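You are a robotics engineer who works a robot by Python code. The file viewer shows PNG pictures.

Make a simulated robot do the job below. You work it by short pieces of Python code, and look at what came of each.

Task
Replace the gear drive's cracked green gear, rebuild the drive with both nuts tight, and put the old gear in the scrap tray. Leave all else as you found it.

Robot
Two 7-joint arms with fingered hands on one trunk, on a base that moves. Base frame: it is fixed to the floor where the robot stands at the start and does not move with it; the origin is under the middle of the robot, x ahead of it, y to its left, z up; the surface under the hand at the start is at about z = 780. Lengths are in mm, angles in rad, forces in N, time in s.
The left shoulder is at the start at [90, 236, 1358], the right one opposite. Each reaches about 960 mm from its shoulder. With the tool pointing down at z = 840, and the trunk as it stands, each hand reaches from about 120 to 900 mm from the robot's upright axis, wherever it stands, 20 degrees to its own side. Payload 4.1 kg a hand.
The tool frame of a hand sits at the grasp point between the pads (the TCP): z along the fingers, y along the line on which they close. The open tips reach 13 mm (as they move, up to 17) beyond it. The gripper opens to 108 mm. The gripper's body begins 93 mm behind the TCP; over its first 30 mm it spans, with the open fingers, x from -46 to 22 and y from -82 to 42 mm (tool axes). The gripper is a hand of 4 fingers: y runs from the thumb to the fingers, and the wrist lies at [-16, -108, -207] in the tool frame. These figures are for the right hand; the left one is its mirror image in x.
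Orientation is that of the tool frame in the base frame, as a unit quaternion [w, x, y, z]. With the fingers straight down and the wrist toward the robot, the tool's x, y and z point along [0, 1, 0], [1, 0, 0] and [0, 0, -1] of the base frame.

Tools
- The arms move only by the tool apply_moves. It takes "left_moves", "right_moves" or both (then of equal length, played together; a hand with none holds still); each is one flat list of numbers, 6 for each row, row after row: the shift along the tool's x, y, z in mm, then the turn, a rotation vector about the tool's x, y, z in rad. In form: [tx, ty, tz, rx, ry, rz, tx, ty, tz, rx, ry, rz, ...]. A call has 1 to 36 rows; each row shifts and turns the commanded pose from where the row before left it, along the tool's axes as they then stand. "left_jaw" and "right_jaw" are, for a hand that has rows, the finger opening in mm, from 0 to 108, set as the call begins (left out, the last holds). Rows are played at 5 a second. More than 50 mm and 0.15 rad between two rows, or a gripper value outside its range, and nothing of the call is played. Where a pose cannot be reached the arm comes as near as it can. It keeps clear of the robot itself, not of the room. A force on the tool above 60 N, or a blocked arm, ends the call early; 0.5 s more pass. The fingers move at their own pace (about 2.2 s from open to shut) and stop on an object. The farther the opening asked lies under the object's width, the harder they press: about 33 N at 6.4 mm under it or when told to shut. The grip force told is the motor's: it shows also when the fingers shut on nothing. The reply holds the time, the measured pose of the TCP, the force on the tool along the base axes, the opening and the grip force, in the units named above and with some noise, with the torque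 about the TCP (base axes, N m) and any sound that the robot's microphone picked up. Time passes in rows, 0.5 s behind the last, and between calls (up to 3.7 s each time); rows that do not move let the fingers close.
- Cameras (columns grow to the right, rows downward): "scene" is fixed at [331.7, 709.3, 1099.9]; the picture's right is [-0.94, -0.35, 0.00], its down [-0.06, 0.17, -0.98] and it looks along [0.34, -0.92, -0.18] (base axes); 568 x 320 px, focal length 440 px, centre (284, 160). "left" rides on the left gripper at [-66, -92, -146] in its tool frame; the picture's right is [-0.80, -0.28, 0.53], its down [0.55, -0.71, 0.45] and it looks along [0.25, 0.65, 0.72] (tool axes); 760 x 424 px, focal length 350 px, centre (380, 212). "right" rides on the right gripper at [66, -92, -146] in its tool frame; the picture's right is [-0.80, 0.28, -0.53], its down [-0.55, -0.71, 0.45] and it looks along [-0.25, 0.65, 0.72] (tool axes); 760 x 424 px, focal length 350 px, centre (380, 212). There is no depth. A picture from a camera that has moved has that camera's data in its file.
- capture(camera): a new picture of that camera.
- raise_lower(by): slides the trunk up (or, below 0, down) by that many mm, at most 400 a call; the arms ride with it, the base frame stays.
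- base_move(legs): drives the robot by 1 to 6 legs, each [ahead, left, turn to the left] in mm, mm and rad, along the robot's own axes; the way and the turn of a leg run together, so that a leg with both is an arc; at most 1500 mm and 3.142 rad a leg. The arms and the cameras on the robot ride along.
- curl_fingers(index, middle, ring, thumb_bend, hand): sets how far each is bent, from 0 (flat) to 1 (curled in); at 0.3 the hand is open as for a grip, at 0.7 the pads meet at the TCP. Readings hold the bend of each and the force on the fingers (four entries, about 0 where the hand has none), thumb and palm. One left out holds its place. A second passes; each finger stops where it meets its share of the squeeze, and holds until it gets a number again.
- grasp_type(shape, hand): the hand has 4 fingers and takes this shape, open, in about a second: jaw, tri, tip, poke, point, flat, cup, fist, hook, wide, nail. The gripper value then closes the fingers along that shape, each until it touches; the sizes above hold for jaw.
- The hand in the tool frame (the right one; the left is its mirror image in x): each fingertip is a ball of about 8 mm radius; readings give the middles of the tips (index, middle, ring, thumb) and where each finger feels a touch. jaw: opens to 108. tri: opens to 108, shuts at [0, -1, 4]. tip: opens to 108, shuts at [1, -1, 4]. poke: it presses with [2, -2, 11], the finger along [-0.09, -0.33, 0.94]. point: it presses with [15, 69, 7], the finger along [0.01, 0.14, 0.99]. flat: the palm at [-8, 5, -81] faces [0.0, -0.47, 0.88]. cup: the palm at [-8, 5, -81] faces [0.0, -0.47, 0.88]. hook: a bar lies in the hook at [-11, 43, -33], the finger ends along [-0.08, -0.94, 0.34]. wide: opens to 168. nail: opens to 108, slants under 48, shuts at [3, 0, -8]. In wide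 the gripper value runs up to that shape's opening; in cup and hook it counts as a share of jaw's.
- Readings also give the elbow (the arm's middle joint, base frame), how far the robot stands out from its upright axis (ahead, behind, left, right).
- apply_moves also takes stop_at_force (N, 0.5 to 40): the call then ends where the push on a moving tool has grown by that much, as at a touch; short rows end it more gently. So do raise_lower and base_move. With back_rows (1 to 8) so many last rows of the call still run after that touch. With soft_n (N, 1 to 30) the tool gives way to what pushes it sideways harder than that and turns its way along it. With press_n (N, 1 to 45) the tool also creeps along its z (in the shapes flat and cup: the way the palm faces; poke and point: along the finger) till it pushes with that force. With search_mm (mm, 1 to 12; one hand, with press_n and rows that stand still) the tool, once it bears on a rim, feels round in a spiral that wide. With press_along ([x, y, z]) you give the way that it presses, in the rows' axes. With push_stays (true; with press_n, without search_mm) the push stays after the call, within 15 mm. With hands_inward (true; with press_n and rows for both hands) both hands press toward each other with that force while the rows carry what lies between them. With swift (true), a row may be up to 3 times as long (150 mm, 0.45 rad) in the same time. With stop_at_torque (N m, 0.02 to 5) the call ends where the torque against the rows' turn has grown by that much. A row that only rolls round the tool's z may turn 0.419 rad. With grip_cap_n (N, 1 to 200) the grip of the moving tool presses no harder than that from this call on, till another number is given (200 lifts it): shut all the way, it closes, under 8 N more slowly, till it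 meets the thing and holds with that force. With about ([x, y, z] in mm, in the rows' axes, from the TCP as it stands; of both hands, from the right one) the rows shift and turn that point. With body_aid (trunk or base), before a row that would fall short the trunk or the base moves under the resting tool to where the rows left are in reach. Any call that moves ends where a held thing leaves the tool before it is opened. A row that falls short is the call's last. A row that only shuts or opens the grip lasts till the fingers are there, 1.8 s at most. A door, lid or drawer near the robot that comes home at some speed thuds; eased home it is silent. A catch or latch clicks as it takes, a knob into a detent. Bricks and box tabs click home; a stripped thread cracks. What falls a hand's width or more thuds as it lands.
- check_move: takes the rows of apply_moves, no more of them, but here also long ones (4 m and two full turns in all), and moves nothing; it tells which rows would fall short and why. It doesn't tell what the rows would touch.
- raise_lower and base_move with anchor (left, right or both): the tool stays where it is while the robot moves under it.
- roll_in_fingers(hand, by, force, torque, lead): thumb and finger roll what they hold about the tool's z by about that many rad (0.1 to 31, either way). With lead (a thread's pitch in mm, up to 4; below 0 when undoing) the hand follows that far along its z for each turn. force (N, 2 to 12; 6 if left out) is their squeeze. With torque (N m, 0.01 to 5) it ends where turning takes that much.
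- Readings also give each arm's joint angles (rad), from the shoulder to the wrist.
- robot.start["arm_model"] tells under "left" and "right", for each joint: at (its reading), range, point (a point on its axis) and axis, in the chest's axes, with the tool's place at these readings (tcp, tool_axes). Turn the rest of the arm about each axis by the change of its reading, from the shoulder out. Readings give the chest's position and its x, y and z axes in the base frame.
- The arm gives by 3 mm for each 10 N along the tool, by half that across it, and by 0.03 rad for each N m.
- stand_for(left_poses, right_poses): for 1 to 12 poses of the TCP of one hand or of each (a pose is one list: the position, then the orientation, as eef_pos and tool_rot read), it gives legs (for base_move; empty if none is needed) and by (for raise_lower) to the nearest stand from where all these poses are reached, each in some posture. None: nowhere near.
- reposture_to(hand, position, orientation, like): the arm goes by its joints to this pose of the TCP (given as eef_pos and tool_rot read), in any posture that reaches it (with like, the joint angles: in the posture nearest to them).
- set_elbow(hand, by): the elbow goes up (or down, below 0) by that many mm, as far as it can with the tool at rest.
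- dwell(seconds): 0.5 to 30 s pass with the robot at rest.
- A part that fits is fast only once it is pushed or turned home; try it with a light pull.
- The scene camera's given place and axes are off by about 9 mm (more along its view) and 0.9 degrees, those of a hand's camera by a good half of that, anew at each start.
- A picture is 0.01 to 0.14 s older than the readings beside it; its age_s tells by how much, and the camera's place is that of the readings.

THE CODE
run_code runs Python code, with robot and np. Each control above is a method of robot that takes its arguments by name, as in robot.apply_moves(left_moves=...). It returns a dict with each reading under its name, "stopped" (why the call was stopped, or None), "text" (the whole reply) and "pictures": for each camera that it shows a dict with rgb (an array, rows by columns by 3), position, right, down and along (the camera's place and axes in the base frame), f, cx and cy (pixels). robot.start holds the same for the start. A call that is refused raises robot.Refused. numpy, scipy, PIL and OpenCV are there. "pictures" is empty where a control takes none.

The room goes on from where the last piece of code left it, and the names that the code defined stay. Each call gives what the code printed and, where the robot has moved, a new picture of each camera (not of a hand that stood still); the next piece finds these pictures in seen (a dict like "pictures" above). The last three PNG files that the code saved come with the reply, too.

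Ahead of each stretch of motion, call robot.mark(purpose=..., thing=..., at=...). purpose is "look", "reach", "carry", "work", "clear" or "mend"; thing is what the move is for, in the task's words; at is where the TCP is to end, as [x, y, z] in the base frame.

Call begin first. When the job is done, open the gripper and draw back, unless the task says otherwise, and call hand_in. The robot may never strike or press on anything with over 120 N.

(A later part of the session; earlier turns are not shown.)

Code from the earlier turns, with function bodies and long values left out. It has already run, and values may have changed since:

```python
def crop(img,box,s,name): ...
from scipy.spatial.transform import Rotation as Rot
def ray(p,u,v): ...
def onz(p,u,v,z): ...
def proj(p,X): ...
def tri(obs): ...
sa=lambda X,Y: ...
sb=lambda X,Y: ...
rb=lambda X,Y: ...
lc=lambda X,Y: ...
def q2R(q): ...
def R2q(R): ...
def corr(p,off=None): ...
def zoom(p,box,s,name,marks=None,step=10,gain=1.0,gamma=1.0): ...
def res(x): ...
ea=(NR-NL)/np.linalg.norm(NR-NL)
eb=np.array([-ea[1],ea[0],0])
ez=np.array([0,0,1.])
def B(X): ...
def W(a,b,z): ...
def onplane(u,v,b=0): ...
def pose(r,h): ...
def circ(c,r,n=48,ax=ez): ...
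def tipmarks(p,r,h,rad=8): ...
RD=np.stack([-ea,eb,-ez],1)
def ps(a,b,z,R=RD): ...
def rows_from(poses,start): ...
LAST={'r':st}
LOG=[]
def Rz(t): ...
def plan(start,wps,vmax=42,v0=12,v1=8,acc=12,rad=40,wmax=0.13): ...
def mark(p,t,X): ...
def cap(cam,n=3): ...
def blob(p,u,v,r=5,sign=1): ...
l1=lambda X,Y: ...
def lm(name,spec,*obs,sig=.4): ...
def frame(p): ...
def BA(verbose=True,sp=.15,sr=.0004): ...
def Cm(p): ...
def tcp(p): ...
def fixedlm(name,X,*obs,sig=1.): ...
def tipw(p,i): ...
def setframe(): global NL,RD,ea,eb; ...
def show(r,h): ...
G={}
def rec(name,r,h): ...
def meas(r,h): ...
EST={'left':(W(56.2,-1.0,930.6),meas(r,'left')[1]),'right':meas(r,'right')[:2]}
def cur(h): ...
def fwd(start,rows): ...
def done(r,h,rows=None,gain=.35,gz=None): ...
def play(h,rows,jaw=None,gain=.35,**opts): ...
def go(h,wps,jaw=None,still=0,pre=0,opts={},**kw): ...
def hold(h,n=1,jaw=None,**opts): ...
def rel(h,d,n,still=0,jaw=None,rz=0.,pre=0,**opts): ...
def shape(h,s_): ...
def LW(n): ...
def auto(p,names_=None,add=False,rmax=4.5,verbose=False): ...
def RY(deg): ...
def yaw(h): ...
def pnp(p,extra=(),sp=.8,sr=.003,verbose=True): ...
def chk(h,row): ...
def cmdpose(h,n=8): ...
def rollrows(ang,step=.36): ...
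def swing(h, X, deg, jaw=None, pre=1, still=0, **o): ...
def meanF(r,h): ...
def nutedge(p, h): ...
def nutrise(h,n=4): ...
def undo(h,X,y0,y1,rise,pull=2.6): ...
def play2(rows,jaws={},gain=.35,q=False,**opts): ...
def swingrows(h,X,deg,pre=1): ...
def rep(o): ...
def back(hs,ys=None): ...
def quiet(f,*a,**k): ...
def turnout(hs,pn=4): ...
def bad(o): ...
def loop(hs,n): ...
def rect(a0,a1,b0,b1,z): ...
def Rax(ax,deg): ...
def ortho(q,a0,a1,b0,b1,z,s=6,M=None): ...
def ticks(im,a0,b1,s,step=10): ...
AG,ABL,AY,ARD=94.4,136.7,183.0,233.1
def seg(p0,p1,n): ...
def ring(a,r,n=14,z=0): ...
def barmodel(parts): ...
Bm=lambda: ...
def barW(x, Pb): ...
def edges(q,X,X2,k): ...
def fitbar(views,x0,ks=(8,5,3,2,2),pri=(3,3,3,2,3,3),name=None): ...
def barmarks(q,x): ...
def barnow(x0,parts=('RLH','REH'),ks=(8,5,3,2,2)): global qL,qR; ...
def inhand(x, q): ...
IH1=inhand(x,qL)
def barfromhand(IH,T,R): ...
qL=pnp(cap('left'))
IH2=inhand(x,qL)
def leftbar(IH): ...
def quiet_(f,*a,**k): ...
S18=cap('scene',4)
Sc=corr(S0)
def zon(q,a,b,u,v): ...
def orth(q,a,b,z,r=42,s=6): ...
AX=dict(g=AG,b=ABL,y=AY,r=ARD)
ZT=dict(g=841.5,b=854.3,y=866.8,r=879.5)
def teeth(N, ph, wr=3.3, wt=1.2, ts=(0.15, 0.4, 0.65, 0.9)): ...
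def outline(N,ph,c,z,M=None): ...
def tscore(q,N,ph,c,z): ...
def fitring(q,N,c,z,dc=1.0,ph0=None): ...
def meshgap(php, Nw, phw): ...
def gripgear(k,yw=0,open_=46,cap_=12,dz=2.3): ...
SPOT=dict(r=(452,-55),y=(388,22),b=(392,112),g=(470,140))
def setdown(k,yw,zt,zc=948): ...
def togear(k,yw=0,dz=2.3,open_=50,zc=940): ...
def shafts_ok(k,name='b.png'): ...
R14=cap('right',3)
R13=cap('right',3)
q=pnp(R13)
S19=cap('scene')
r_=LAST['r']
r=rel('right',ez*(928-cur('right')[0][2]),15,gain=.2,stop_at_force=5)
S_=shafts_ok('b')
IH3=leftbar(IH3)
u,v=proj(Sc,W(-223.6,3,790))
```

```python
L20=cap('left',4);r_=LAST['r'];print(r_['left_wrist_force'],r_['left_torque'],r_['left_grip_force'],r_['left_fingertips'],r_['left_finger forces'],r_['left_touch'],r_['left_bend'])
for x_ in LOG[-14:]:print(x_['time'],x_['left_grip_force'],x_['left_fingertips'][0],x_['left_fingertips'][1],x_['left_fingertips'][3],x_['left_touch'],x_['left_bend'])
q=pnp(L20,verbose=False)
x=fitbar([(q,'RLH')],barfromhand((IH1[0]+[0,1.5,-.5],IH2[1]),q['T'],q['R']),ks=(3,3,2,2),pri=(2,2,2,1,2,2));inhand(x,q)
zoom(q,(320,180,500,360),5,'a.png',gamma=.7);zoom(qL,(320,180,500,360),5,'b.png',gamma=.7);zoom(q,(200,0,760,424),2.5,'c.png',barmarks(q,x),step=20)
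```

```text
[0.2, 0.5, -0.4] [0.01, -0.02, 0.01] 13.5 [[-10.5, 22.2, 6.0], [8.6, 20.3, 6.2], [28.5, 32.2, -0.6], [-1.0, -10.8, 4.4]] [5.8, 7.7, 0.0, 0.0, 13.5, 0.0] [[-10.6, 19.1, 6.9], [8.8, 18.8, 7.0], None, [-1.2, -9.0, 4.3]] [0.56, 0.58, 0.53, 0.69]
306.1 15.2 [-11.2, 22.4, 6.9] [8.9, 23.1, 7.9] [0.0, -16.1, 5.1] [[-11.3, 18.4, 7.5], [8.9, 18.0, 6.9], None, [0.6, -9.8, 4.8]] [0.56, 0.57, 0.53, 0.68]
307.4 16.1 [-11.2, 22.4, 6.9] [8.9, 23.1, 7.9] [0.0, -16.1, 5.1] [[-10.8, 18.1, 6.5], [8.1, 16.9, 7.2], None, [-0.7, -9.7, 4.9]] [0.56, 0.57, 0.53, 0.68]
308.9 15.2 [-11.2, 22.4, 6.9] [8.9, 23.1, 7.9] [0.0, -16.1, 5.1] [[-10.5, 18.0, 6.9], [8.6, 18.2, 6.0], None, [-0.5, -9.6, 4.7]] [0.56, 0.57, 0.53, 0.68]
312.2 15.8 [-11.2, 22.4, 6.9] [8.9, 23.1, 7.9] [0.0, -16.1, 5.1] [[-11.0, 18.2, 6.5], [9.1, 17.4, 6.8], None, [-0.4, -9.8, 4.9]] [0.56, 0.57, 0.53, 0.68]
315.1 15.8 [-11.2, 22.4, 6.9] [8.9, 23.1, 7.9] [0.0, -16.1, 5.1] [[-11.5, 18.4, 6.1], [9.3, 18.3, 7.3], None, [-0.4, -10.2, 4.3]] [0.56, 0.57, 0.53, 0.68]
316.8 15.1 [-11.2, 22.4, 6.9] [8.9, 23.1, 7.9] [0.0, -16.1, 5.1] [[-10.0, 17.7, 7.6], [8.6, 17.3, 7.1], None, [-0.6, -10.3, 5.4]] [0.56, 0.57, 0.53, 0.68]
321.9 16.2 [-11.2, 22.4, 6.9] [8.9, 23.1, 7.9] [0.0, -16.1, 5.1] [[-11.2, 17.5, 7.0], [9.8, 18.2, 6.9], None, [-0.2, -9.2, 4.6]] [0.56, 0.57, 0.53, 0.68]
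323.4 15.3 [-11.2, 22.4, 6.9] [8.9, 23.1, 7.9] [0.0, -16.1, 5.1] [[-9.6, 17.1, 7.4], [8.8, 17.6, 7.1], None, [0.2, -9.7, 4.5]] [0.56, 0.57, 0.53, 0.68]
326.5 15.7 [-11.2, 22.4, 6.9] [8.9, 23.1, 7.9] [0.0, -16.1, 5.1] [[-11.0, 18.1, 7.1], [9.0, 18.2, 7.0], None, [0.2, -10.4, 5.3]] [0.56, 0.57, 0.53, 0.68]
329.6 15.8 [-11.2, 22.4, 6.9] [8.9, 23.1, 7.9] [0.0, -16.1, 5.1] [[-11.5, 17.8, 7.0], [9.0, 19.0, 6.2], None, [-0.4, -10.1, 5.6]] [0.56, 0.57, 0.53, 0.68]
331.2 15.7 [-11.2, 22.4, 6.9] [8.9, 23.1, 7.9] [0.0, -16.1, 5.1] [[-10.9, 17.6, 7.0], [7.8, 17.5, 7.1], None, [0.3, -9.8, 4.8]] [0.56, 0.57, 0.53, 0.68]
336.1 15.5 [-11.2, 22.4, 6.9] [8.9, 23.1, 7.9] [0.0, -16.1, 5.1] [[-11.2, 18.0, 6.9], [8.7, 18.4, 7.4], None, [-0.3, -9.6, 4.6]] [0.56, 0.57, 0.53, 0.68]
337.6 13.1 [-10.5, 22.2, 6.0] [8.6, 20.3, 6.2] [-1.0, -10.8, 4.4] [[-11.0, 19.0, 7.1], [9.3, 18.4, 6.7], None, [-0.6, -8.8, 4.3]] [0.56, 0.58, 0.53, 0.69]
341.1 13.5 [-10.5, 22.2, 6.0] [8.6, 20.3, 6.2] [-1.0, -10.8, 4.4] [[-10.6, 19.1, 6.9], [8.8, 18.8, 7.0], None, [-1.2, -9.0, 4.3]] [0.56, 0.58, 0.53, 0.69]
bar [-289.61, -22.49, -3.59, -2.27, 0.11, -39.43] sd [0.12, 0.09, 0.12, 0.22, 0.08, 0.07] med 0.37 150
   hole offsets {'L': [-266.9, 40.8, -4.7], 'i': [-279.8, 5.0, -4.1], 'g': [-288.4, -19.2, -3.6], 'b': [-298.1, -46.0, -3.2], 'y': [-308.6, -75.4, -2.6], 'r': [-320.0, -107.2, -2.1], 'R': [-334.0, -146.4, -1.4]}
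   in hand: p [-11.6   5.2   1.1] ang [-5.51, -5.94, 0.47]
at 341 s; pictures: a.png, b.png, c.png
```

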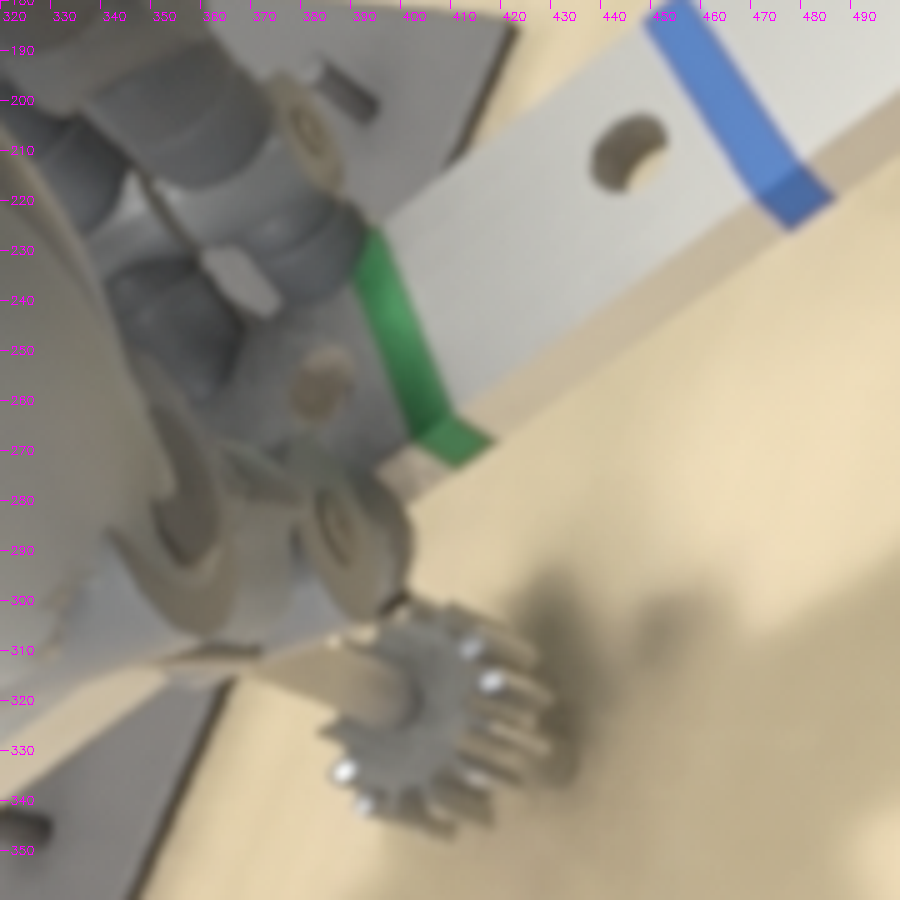

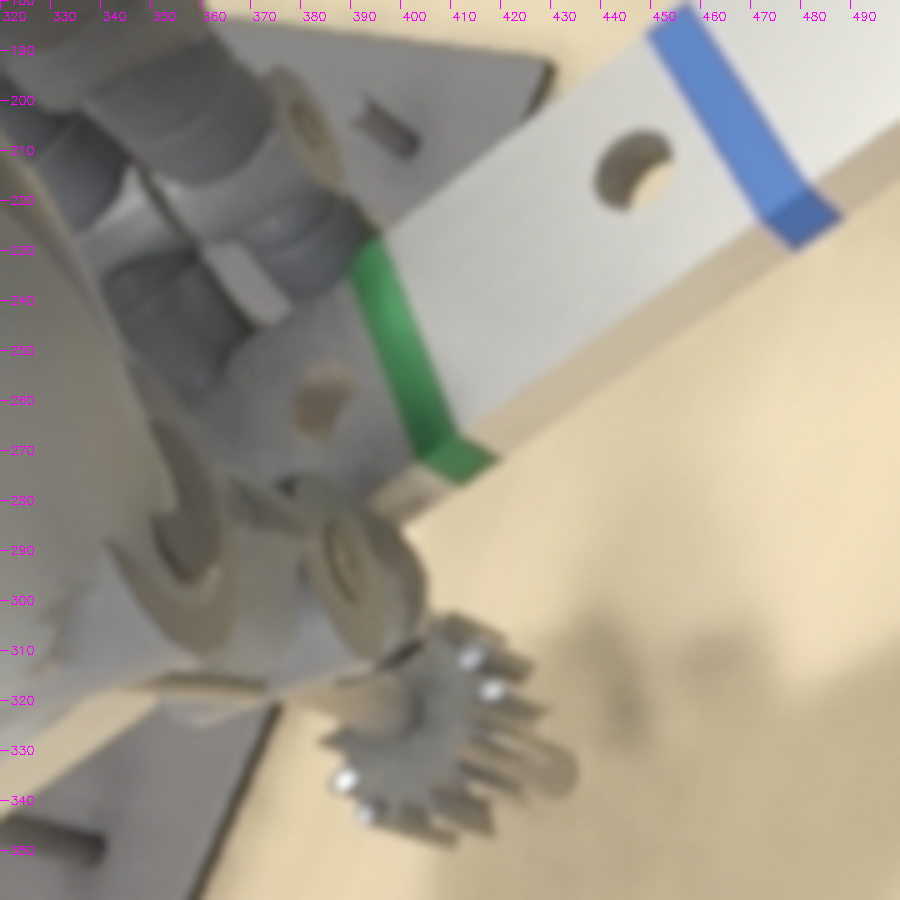

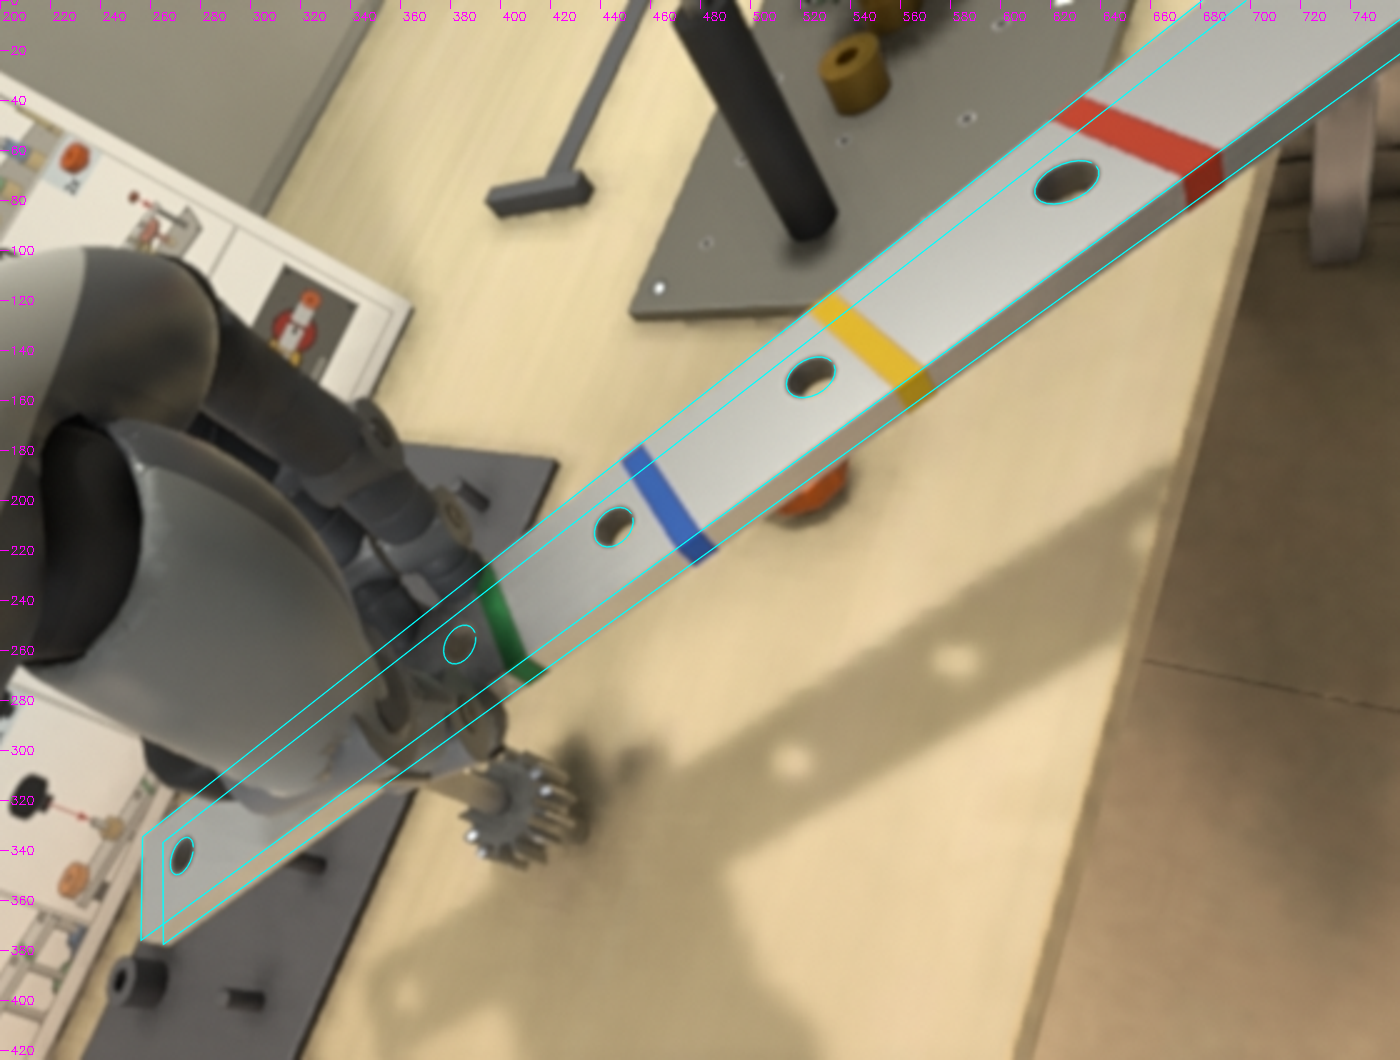

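```python
IH3=inhand(x,q)
def leftbar(IH,parts='RLH'):
    q=pnp(cap('left'),verbose=False);x=quiet_(fitbar,[(q,parts)],barfromhand(IH,q['T'],q['R']),ks=(3,3,2,2),pri=(2,2,2,1,2,2));r_=LAST['r']
    print('   left:',r_['left_grip_force'],[r_['left_fingertips'][i] for i in(0,1,3)],r_['left_touch']);return inhand(x,q)
r=setdown('b',10,804.5)
assert r['stopped'] and 'force on the tool' in r['stopped'] and 802<r['Tm'][2]<807
IH3=leftbar(IH3)
mark('reach','cracked green gear',W(AG,-1,839))
T,R=cur('right');a0,b0,_=B(T)
r=go('right',[(W(a0,b0,860),R,20),(W(a0-15,b0,940),R,45),(W(AG,-1.2,940),RD,25),(W(AG,-1.2,868),RD)],jaw=50,pre=1,v0=8,v1=8,acc=9)
IH3=leftbar(IH3)
R15=cap('right',3);q=pnp(R15);S19=cap('scene')
zoom(R15,(260,190,460,370),6,'a.png',step=20,gamma=.8)
zoom(S19,(315,130,400,225),11,'b.png',gamma=.7)
```

```text
in hand: p [-11.6   5.2   1.1] ang [-5.51, -5.94, 0.47]
t=345.1 right est=[391.7 112.1 811.9] pred=[392.  112.  811.5] read=[390.4 112.7 812.7] cam=[392.  112.  812.5] rot=[-0.2 -0.1 10.2]
   Fabz=[ 0.9 -0.  -0.6] Mabz=[-0.01, -0.0, 0.0] w=23.3 g=12.3 stop=None
   tips [[9.1, 17.2, 3.6], [-10.3, 18.3, 3.1], [-27.5, -4.1, -71.4], [-0.7, -20.7, 2.5]] ff [4.4, 4.3, 0.0, 0.0, 9.5, 0.1]
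   > right_touch: [[9.9, 12.9, 4.3], [-8.6, 12.8, 2.7], -, [-1.4, -15.7, 3.1]]
   > stops so far: 1
elbow [ 482.5 -324.9  997.8]
t=347.0 right est=[391.4 112.4 802.7] pred=[391.7 112.1 799.9] read=[391.2 113.2 803.8] cam=[391.5 111.9 801.6] rot=[-0.2 -0.1 10.2]
   Fabz=[-0.2  0.1  0.5] Mabz=[0.0, 0.01, 0.02] w=24.0 g=11.6 stop=stopped in row 6 (right hand): the force on the tool changed by as much as was asked; the commanded pose now lies on the row's line, as far along as the tool got
   tips [[9.1, 17.2, 3.6], [-10.3, 18.3, 3.1], [-27.5, -4.1, -71.4], [-1.6, -20.3, 2.1]] ff [4.6, 4.3, 0.1, 0.0, 9.7, 0.1]
   > right_touch: [[9.2, 13.6, 3.8], [-9.4, 13.2, 2.8], -, [-1.1, -16.4, 1.7]]
   > stops so far: 1
   > stopped in row 6 (right hand): the force on the tool changed by as much as was asked; the commanded pose now lies on the row's line, as far along as the tool got
   left: 13.4 [[-10.5, 22.2, 6.0], [8.6, 20.3, 6.2], [-1.0, -10.8, 4.4]] [[-11.4, 18.7, 7.1], [9.1, 19.9, 7.5], None, [-0.8, -8.7, 4.2]]
   in hand: p [-11.6   5.2   1.1] ang [-5.5, -5.96, 0.49]
t=352.5 right est=[ 94.9  -1.9 868.3] pred=[ 94.4  -1.2 868. ] read=[ 95.8  -2.8 870.1] cam=[ 96.1  -3.4 867.6] rot=[ 0.2  0.3 -0.2]
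   Fabz=[-0.2 -0.1 -0.2] Mabz=[0.02, 0.05, -0.01] w=50.3 g=0.1 stop=None
   tips [[10.2, 33.1, 4.4], [-10.3, 32.1, 4.8], [-27.8, -7.9, -60.1], [-3.1, -32.8, 2.7]] ff [0.0, 0.1, 0.0, 0.0, 0.0, 0.1]
   > stops so far: 1
   left: 13.5 [[-10.5, 22.2, 6.0], [8.6, 20.3, 6.2], [-1.0, -10.8, 4.4]] [[-11.4, 19.4, 6.7], [8.8, 19.2, 6.9], None, [-1.0, -8.8, 4.0]]
   in hand: p [-11.6   5.2   1.1] ang [-5.47, -5.96, 0.5]
pnp n 8 cost 3.6 TCP [ 96.   -3.6 869.8] rot [0.24, 0.27, -0.06]
at 353 s; pictures: scene, right, a.png, b.png
```

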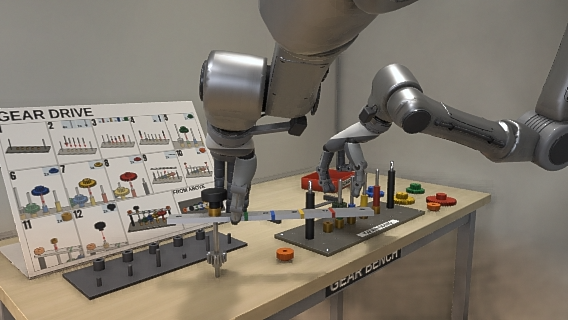

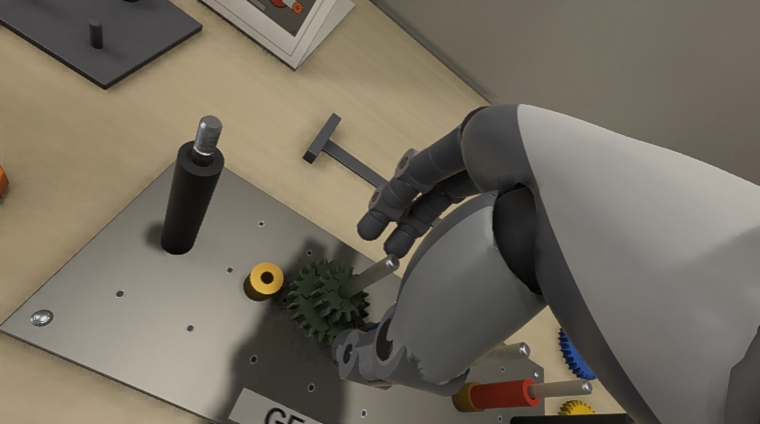

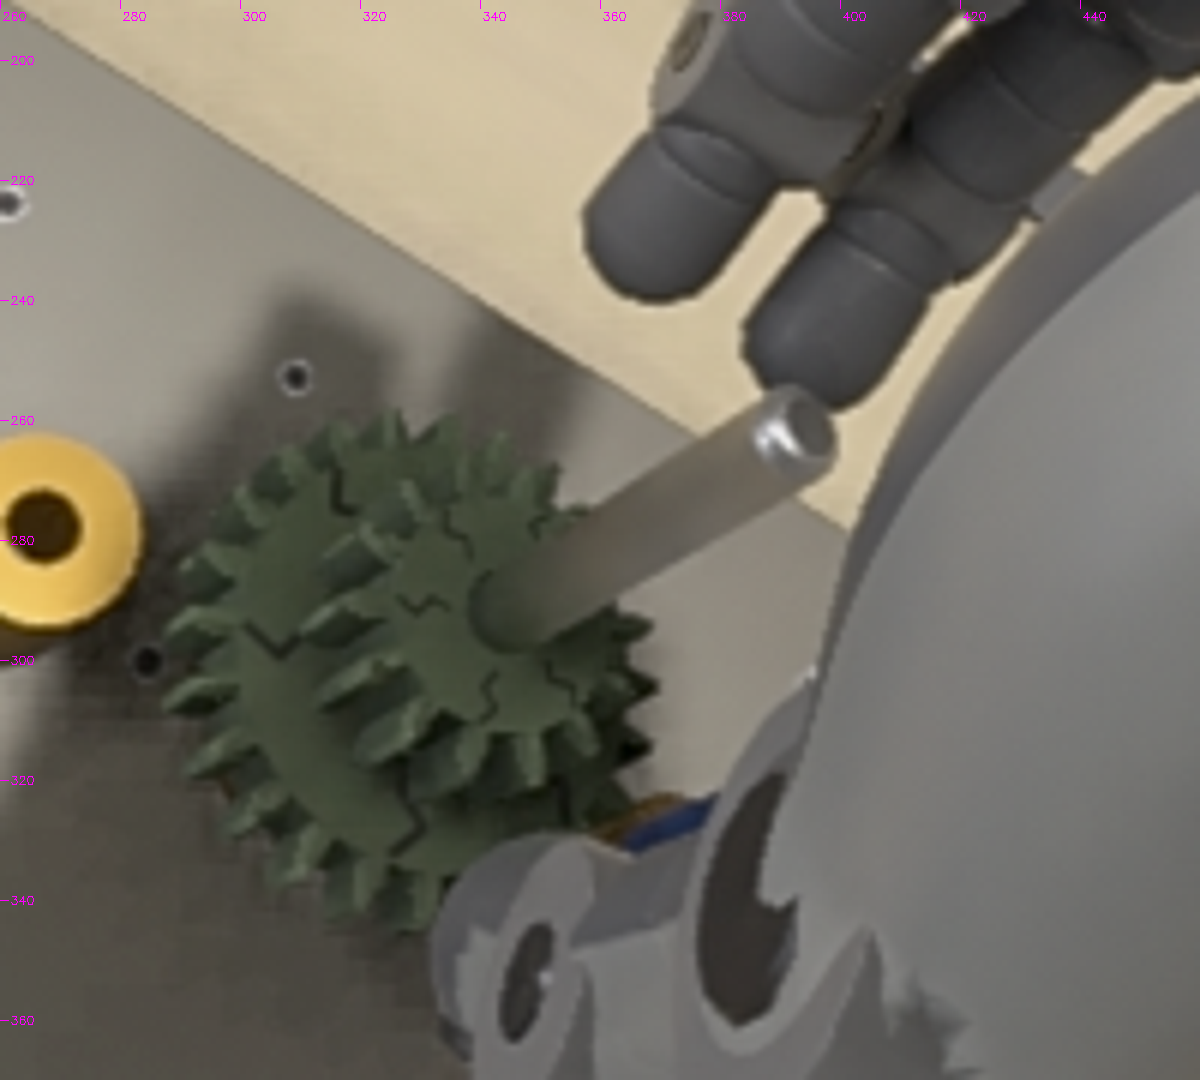

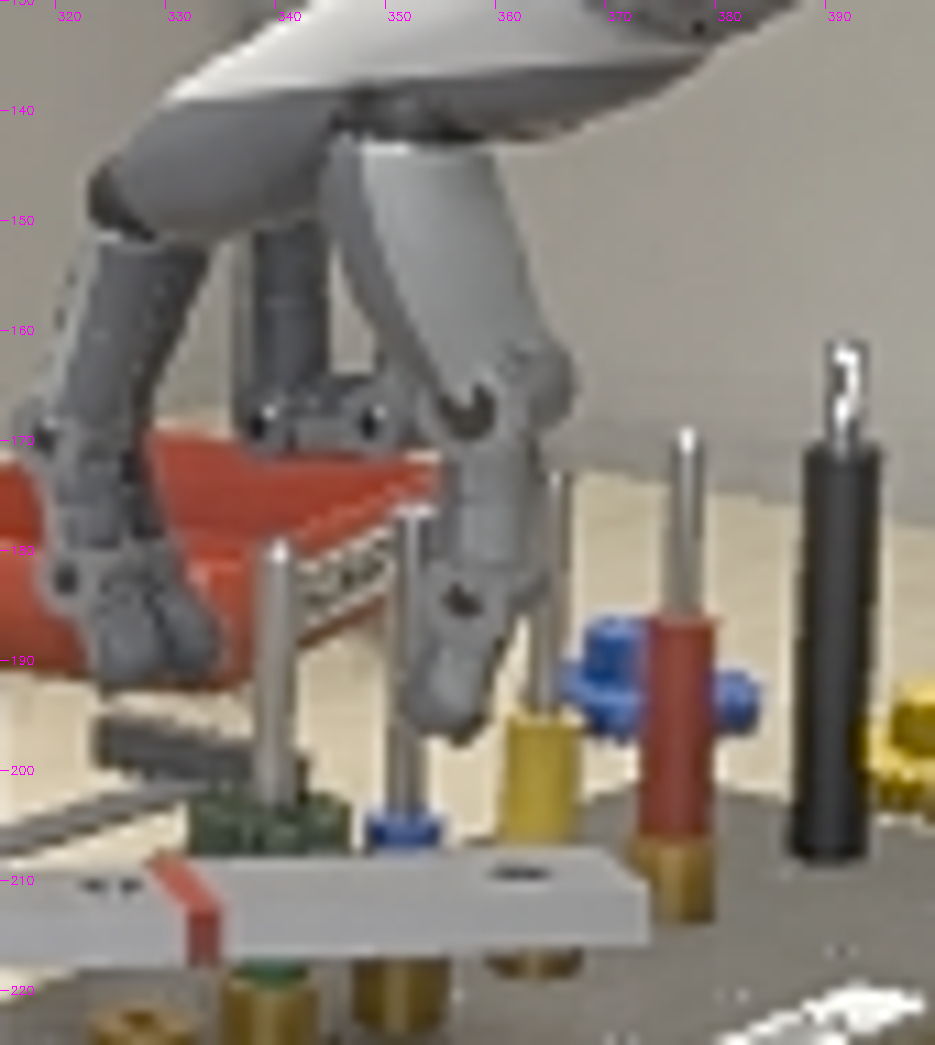

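```python
def usepnp(h,q,g=.7):
    T,R=cur(h);EST[h]=(T+g*(q['T']-ez*.4-T),R@Rot.from_rotvec(g*Rot.from_matrix(R.T@q['R']).as_rotvec()).as_matrix())
usepnp('right',q)
PHold={N:fitring(q,N,(AG,0),z)[0] for N,z in((24,ZT['g']-14),(14,ZT['g']))};print(PHold)
Rn=RY(-45);X=W(AG,0,ZT['g']-2.6)-Rn[:,1]*.8
r=go('right',[(X+ez*22,Rn,4),(X,Rn)],vmax=20,v0=10,v1=4,acc=6,wmax=.14)
print(B(r['right_elbow']))
r=hold('right',1,jaw=10,gain=0)
R16=cap('right',3);q=pnp(R16);S19=cap('scene');G['g']=dict(T=cur('right')[0],R=cur('right')[1],q=q)
zoom(R16,(260,190,460,370),6,'a.png',step=20,gamma=.8)
zoom(S19,(315,130,400,225),11,'b.png',gamma=.7);IH3=leftbar(IH3)
```

```text
{24: np.float64(5.879282759689749), 14: np.float64(24.170998647055455)}
t=354.7 right est=[ 94.8   0.1 838.8] pred=[ 95.   -0.6 838.9] read=[ 94.1   1.3 839.2] cam=[ 95.1   1.2 838.3] rot=[  0.2   0.1 -44.9]
   Fabz=[ 0.6 -0.3 -0.4] Mabz=[-0.02, 0.0, 0.01] w=50.3 g=0.0 stop=None
   tips [[10.2, 33.1, 4.4], [-10.3, 32.1, 4.8], [-27.8, -7.9, -60.1], [-3.1, -32.8, 2.7]] ff [0.1, 0.0, 0.0, 0.0, 0.0, 0.0]
   > stops so far: 1
[ 469.6 -246.9 1013.7]
t=356.2 right est=[ 94.8   0.1 838.8] pred=[ 94.8   0.1 838.8] read=[ 94.7   1.2 840. ] cam=[ 94.9   1.2 838.7] rot=[  0.2   0.1 -44.8]
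   Fabz=[-0.7 -0.3  1.7] Mabz=[-0.0, 0.03, 0.02] w=26.9 g=8.5 stop=None
   tips [[8.8, 20.6, 4.5], [-10.4, 19.1, 4.8], [-26.6, -7.6, -66.0], [-0.4, -20.6, 1.9]] ff [4.4, 3.3, 0.1, 0.0, 6.3, 0.0]
   > right_touch: [[5.2, 16.3, 5.7], [-8.0, 12.8, 4.4], -, [-2.9, -16.0, 2.8]]
   > stops so far: 1
pnp n 6 cost 2.0 TCP [ 95.7   0.4 839.9] rot [0.16, 0.09, -44.79]
   left: 13.6 [[-10.5, 22.2, 6.0], [8.6, 20.3, 6.2], [-1.0, -10.8, 4.4]] [[-9.6, 19.1, 6.8], [9.0, 18.9, 6.1], None, [-1.9, -9.0, 4.2]]
   in hand: p [-11.6   5.2   1. ] ang [-5.48, -6.58, 0.51]
at 356 s; pictures: scene, right, a.png, b.png
```

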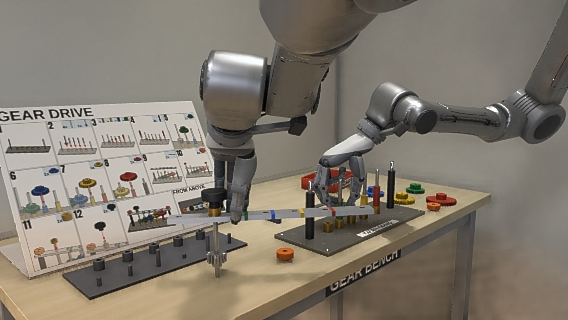

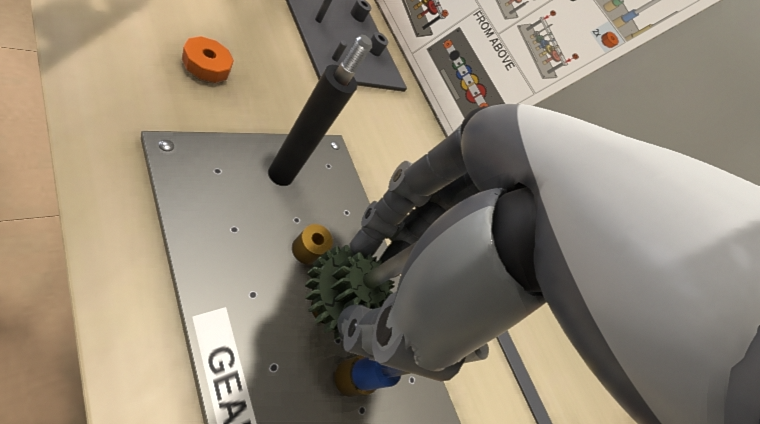

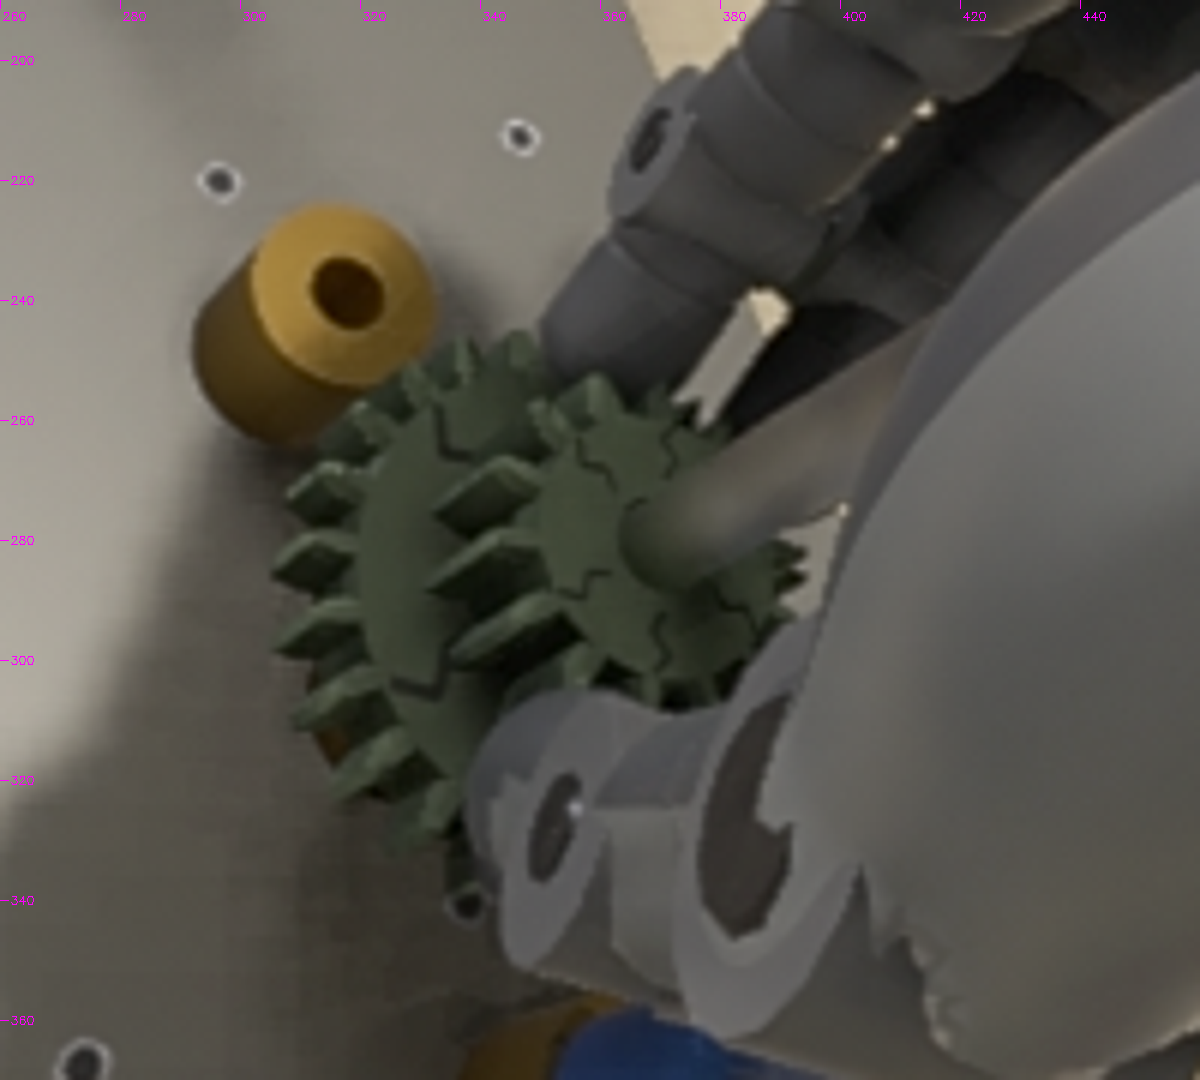

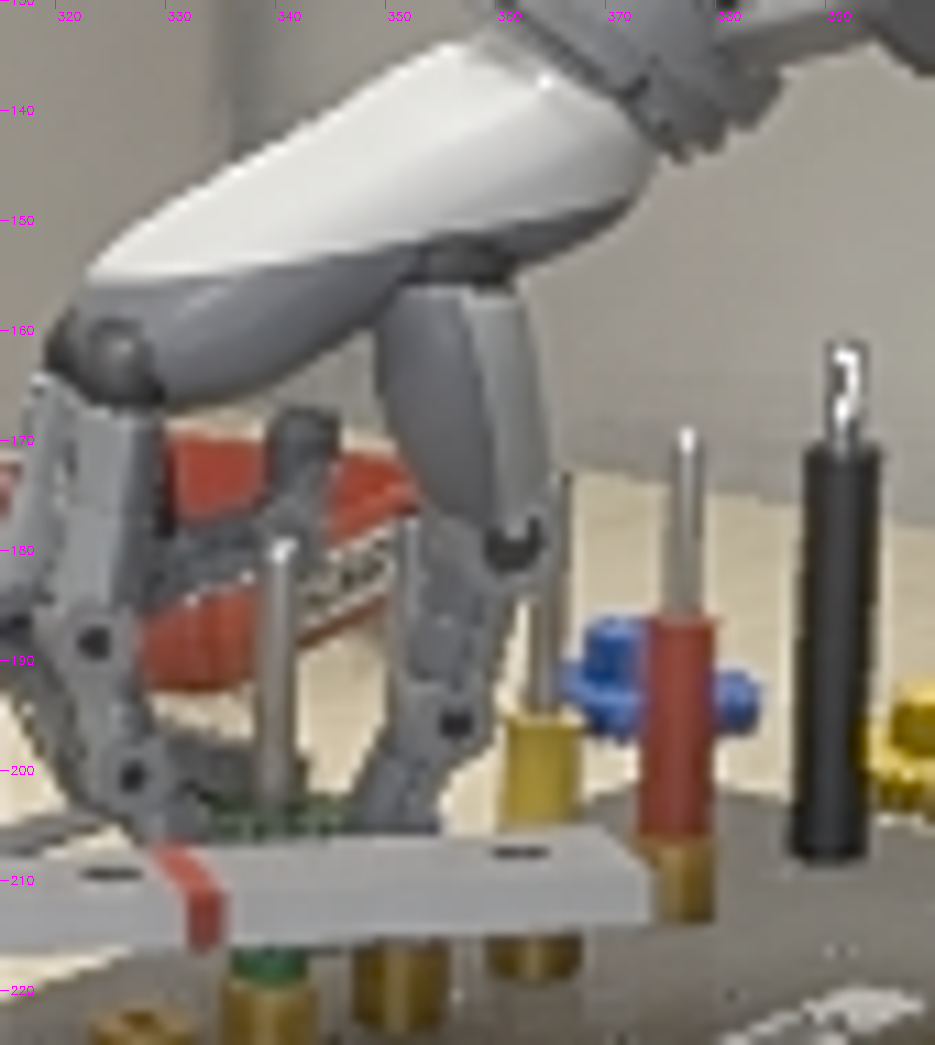

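```python
mark('carry','cracked green gear',W(*SPOT['g'],804))
r=rel('right',ez*(928-cur('right')[0][2])-eb*.4-ea*.4,18,gain=.2,stop_at_force=5)
S_=shafts_ok('g');IH3=leftbar(IH3)
R17=cap('right',3);zoom(R17,(260,190,460,370),5,'a.png',step=20,gamma=.8)
```

```text
t=360.3 right est=[ 94.4  -0.1 928.2] pred=[ 94.4  -0.3 928. ] read=[ 95.    0.8 928.5] cam=[ 93.8   1.4 929.3] rot=[  0.2   0.1 -44.8]
   Fabz=[-0.1 -0.2  0. ] Mabz=[0.03, 0.0, 0.04] w=26.7 g=8.1 stop=None
   tips [[9.6, 18.9, 4.5], [-9.1, 18.9, 3.1], [-26.9, -4.0, -71.1], [-1.1, -21.9, 2.5]] ff [2.8, 3.9, 0.0, 0.1, 6.4, 0.0]
   > right_touch: [[6.7, 14.9, 3.4], [-8.4, 13.0, 2.4], -, [-1.7, -16.1, 2.4]]
   > stops so far: 1
   left: 13.4 [[-10.5, 22.2, 6.0], [8.6, 20.3, 6.2], [-1.0, -10.8, 4.4]] [[-11.2, 18.9, 6.9], [9.2, 19.6, 7.1], None, [-0.7, -9.4, 3.7]]
   in hand: p [-11.6   5.1   0.9] ang [-5.47, -6.4, 0.56]
at 360 s; pictures: scene, right, b.png, a.png
```

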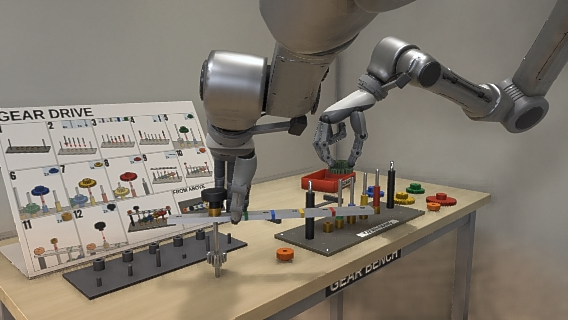

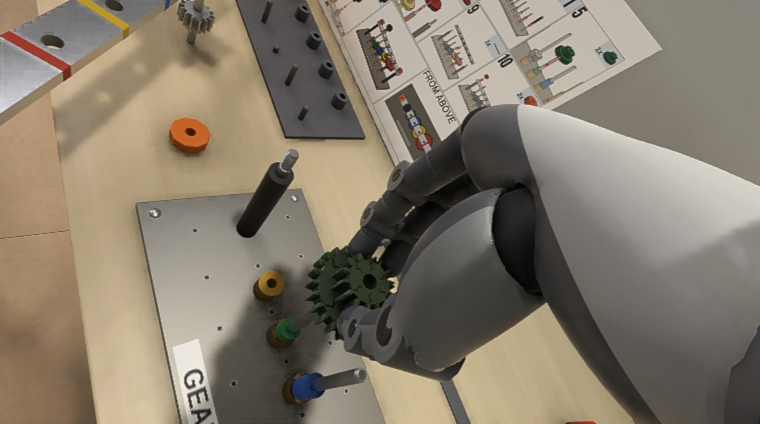

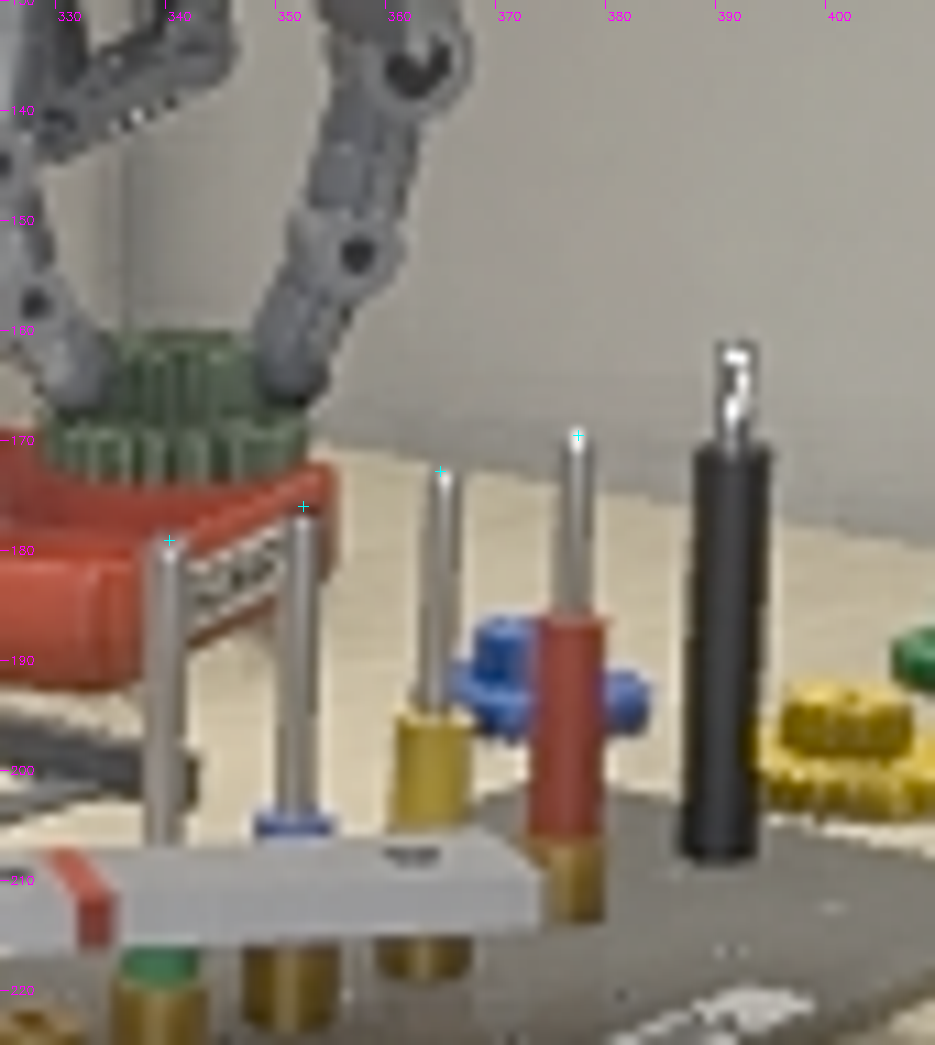

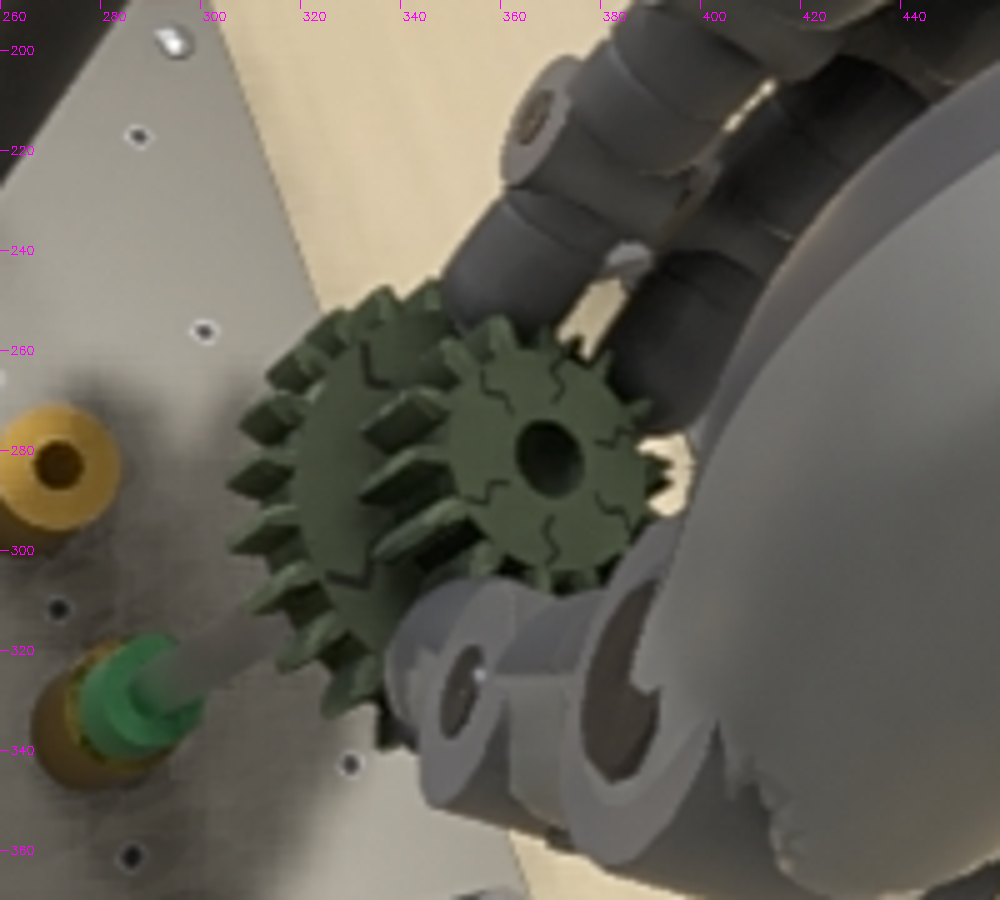

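```python
T,R=cur('right');S_=SPOT['g'];Rn=RY(25)
r=go('right',[(W(*B(T)[:2],948),R,14),(W(260,65,948),RY(8),60),(W(S_[0]-10,S_[1],930),Rn,60),(W(*S_,860),Rn,15),(W(*S_,811),Rn)],v0=8,v1=5);print('elbow',B(r['right_elbow']))
assert not r['stopped'] and 'leant' not in r['text']
r=rel('right',-ez*12,6,stop_at_force=2);G['g'].update(Tp=cur('right')[0],Rp=cur('right')[1])
assert r['stopped'] and 801<r['Tm'][2]<807
mark('reach','new green gear',W(504,45,804))
T,R=cur('right')
r=go('right',[(T+ez*48,R,18),(W(504,45,848),RY(30),18),(W(504,45,832),RY(30))],jaw=56,pre=1,v0=8,v1=5,still=1);print('elbow',B(r['right_elbow']))
R18=cap('right',4);q=corr(R18);IH3=leftbar(IH3)
mk=[]
for N,z in((24,792.5),(14,806.5)):
    ph,c,sc,md=fitring(q,N,(504,46),z,dc=2.5);print(N,ph,c,sc,md);mk.append(proj(q,outline(N,ph,c,z)))
zoom(R18,(280,220,420,360),8,'a.png',mk,step=20,gamma=.7)
```

```text
t=365.4 right est=[469.9 140.8 811.6] pred=[470. 140. 811.] read=[470.2 142.4 813.1] cam=[469.1 142.1 812.4] rot=[ 0.1 -0.2 24.6]
   Fabz=[ 0.1  0.4 -0.2] Mabz=[-0.01, -0.03, 0.02] w=25.2 g=8.9 stop=None
   tips [[9.5, 18.1, 4.0], [-10.1, 18.5, 3.5], [-26.9, -4.0, -71.1], [-1.1, -21.9, 2.5]] ff [2.4, 5.3, 0.0, 0.0, 7.6, 0.0]
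   > right_touch: [[6.3, 14.5, 4.4], [-9.5, 13.4, 3.1], -, [-1.8, -16.0, 3.0]]
   > stops so far: 1
elbow [ 540.6 -291.9 1033. ]
t=367.2 right est=[469.1 141.3 804.2] pred=[469.9 140.8 799.6] read=[468.2 141.5 804.2] cam=[469.5 141.3 804.2] rot=[ 0.  -0.1 24.6]
   Fabz=[ 1.   0.3 -0.2] Mabz=[0.01, -0.0, 0.02] w=24.9 g=8.2 stop=stopped in row 6 (right hand): the force on the tool changed by as much as was asked; the commanded pose now lies on the row's line, as far along as the tool got
   tips [[10.0, 18.3, 3.3], [-10.1, 18.5, 3.5], [-26.9, -4.0, -71.1], [-1.1, -21.9, 2.5]] ff [2.5, 5.4, 0.0, 0.0, 7.4, 0.0]
   > right_touch: [[5.9, 13.7, 4.2], [-8.6, 12.8, 3.3], -, [-1.7, -16.2, 2.7]]
   > stops so far: 1
   > stopped in row 6 (right hand): the force on the tool changed by as much as was asked; the commanded pose now lies on the row's line, as far along as the tool got
t=370.7 right est=[504.1  45.2 831.4] pred=[504.  45. 832.] read=[504.7  45.4 830.9] cam=[504.1  45.8 829.5] rot=[-0.   0.3 29.9]
   Fabz=[-0.3 -0.   0. ] Mabz=[-0.02, -0.02, -0.02] w=55.3 g=0.0 stop=None
   tips [[8.4, 35.5, 3.9], [-9.0, 34.8, 3.8], [-27.1, -8.2, -60.0], [-2.7, -35.6, 3.0]] ff [0.0, 0.0, 0.1, 0.0, 0.1, 0.0]
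   > stops so far: 1
elbow [ 567.8 -378.3 1033.6]
   left: 13.6 [[-10.5, 22.2, 6.0], [8.6, 20.3, 6.2], [-1.0, -10.8, 4.4]] [[-10.7, 18.9, 7.6], [8.4, 18.5, 6.8], None, [-0.6, -9.2, 4.5]]
   in hand: p [-11.6   5.2   1.1] ang [-5.49, -6.64, 0.51]
24 8.315399052451092 [502.3  46.2] 0.2259028969679234 0.10733924322049163
14 0.4122450151509193 [502.  46.] 0.3230154498107484 0.12216431919788545
at 371 s; pictures: scene, right, a.png
```

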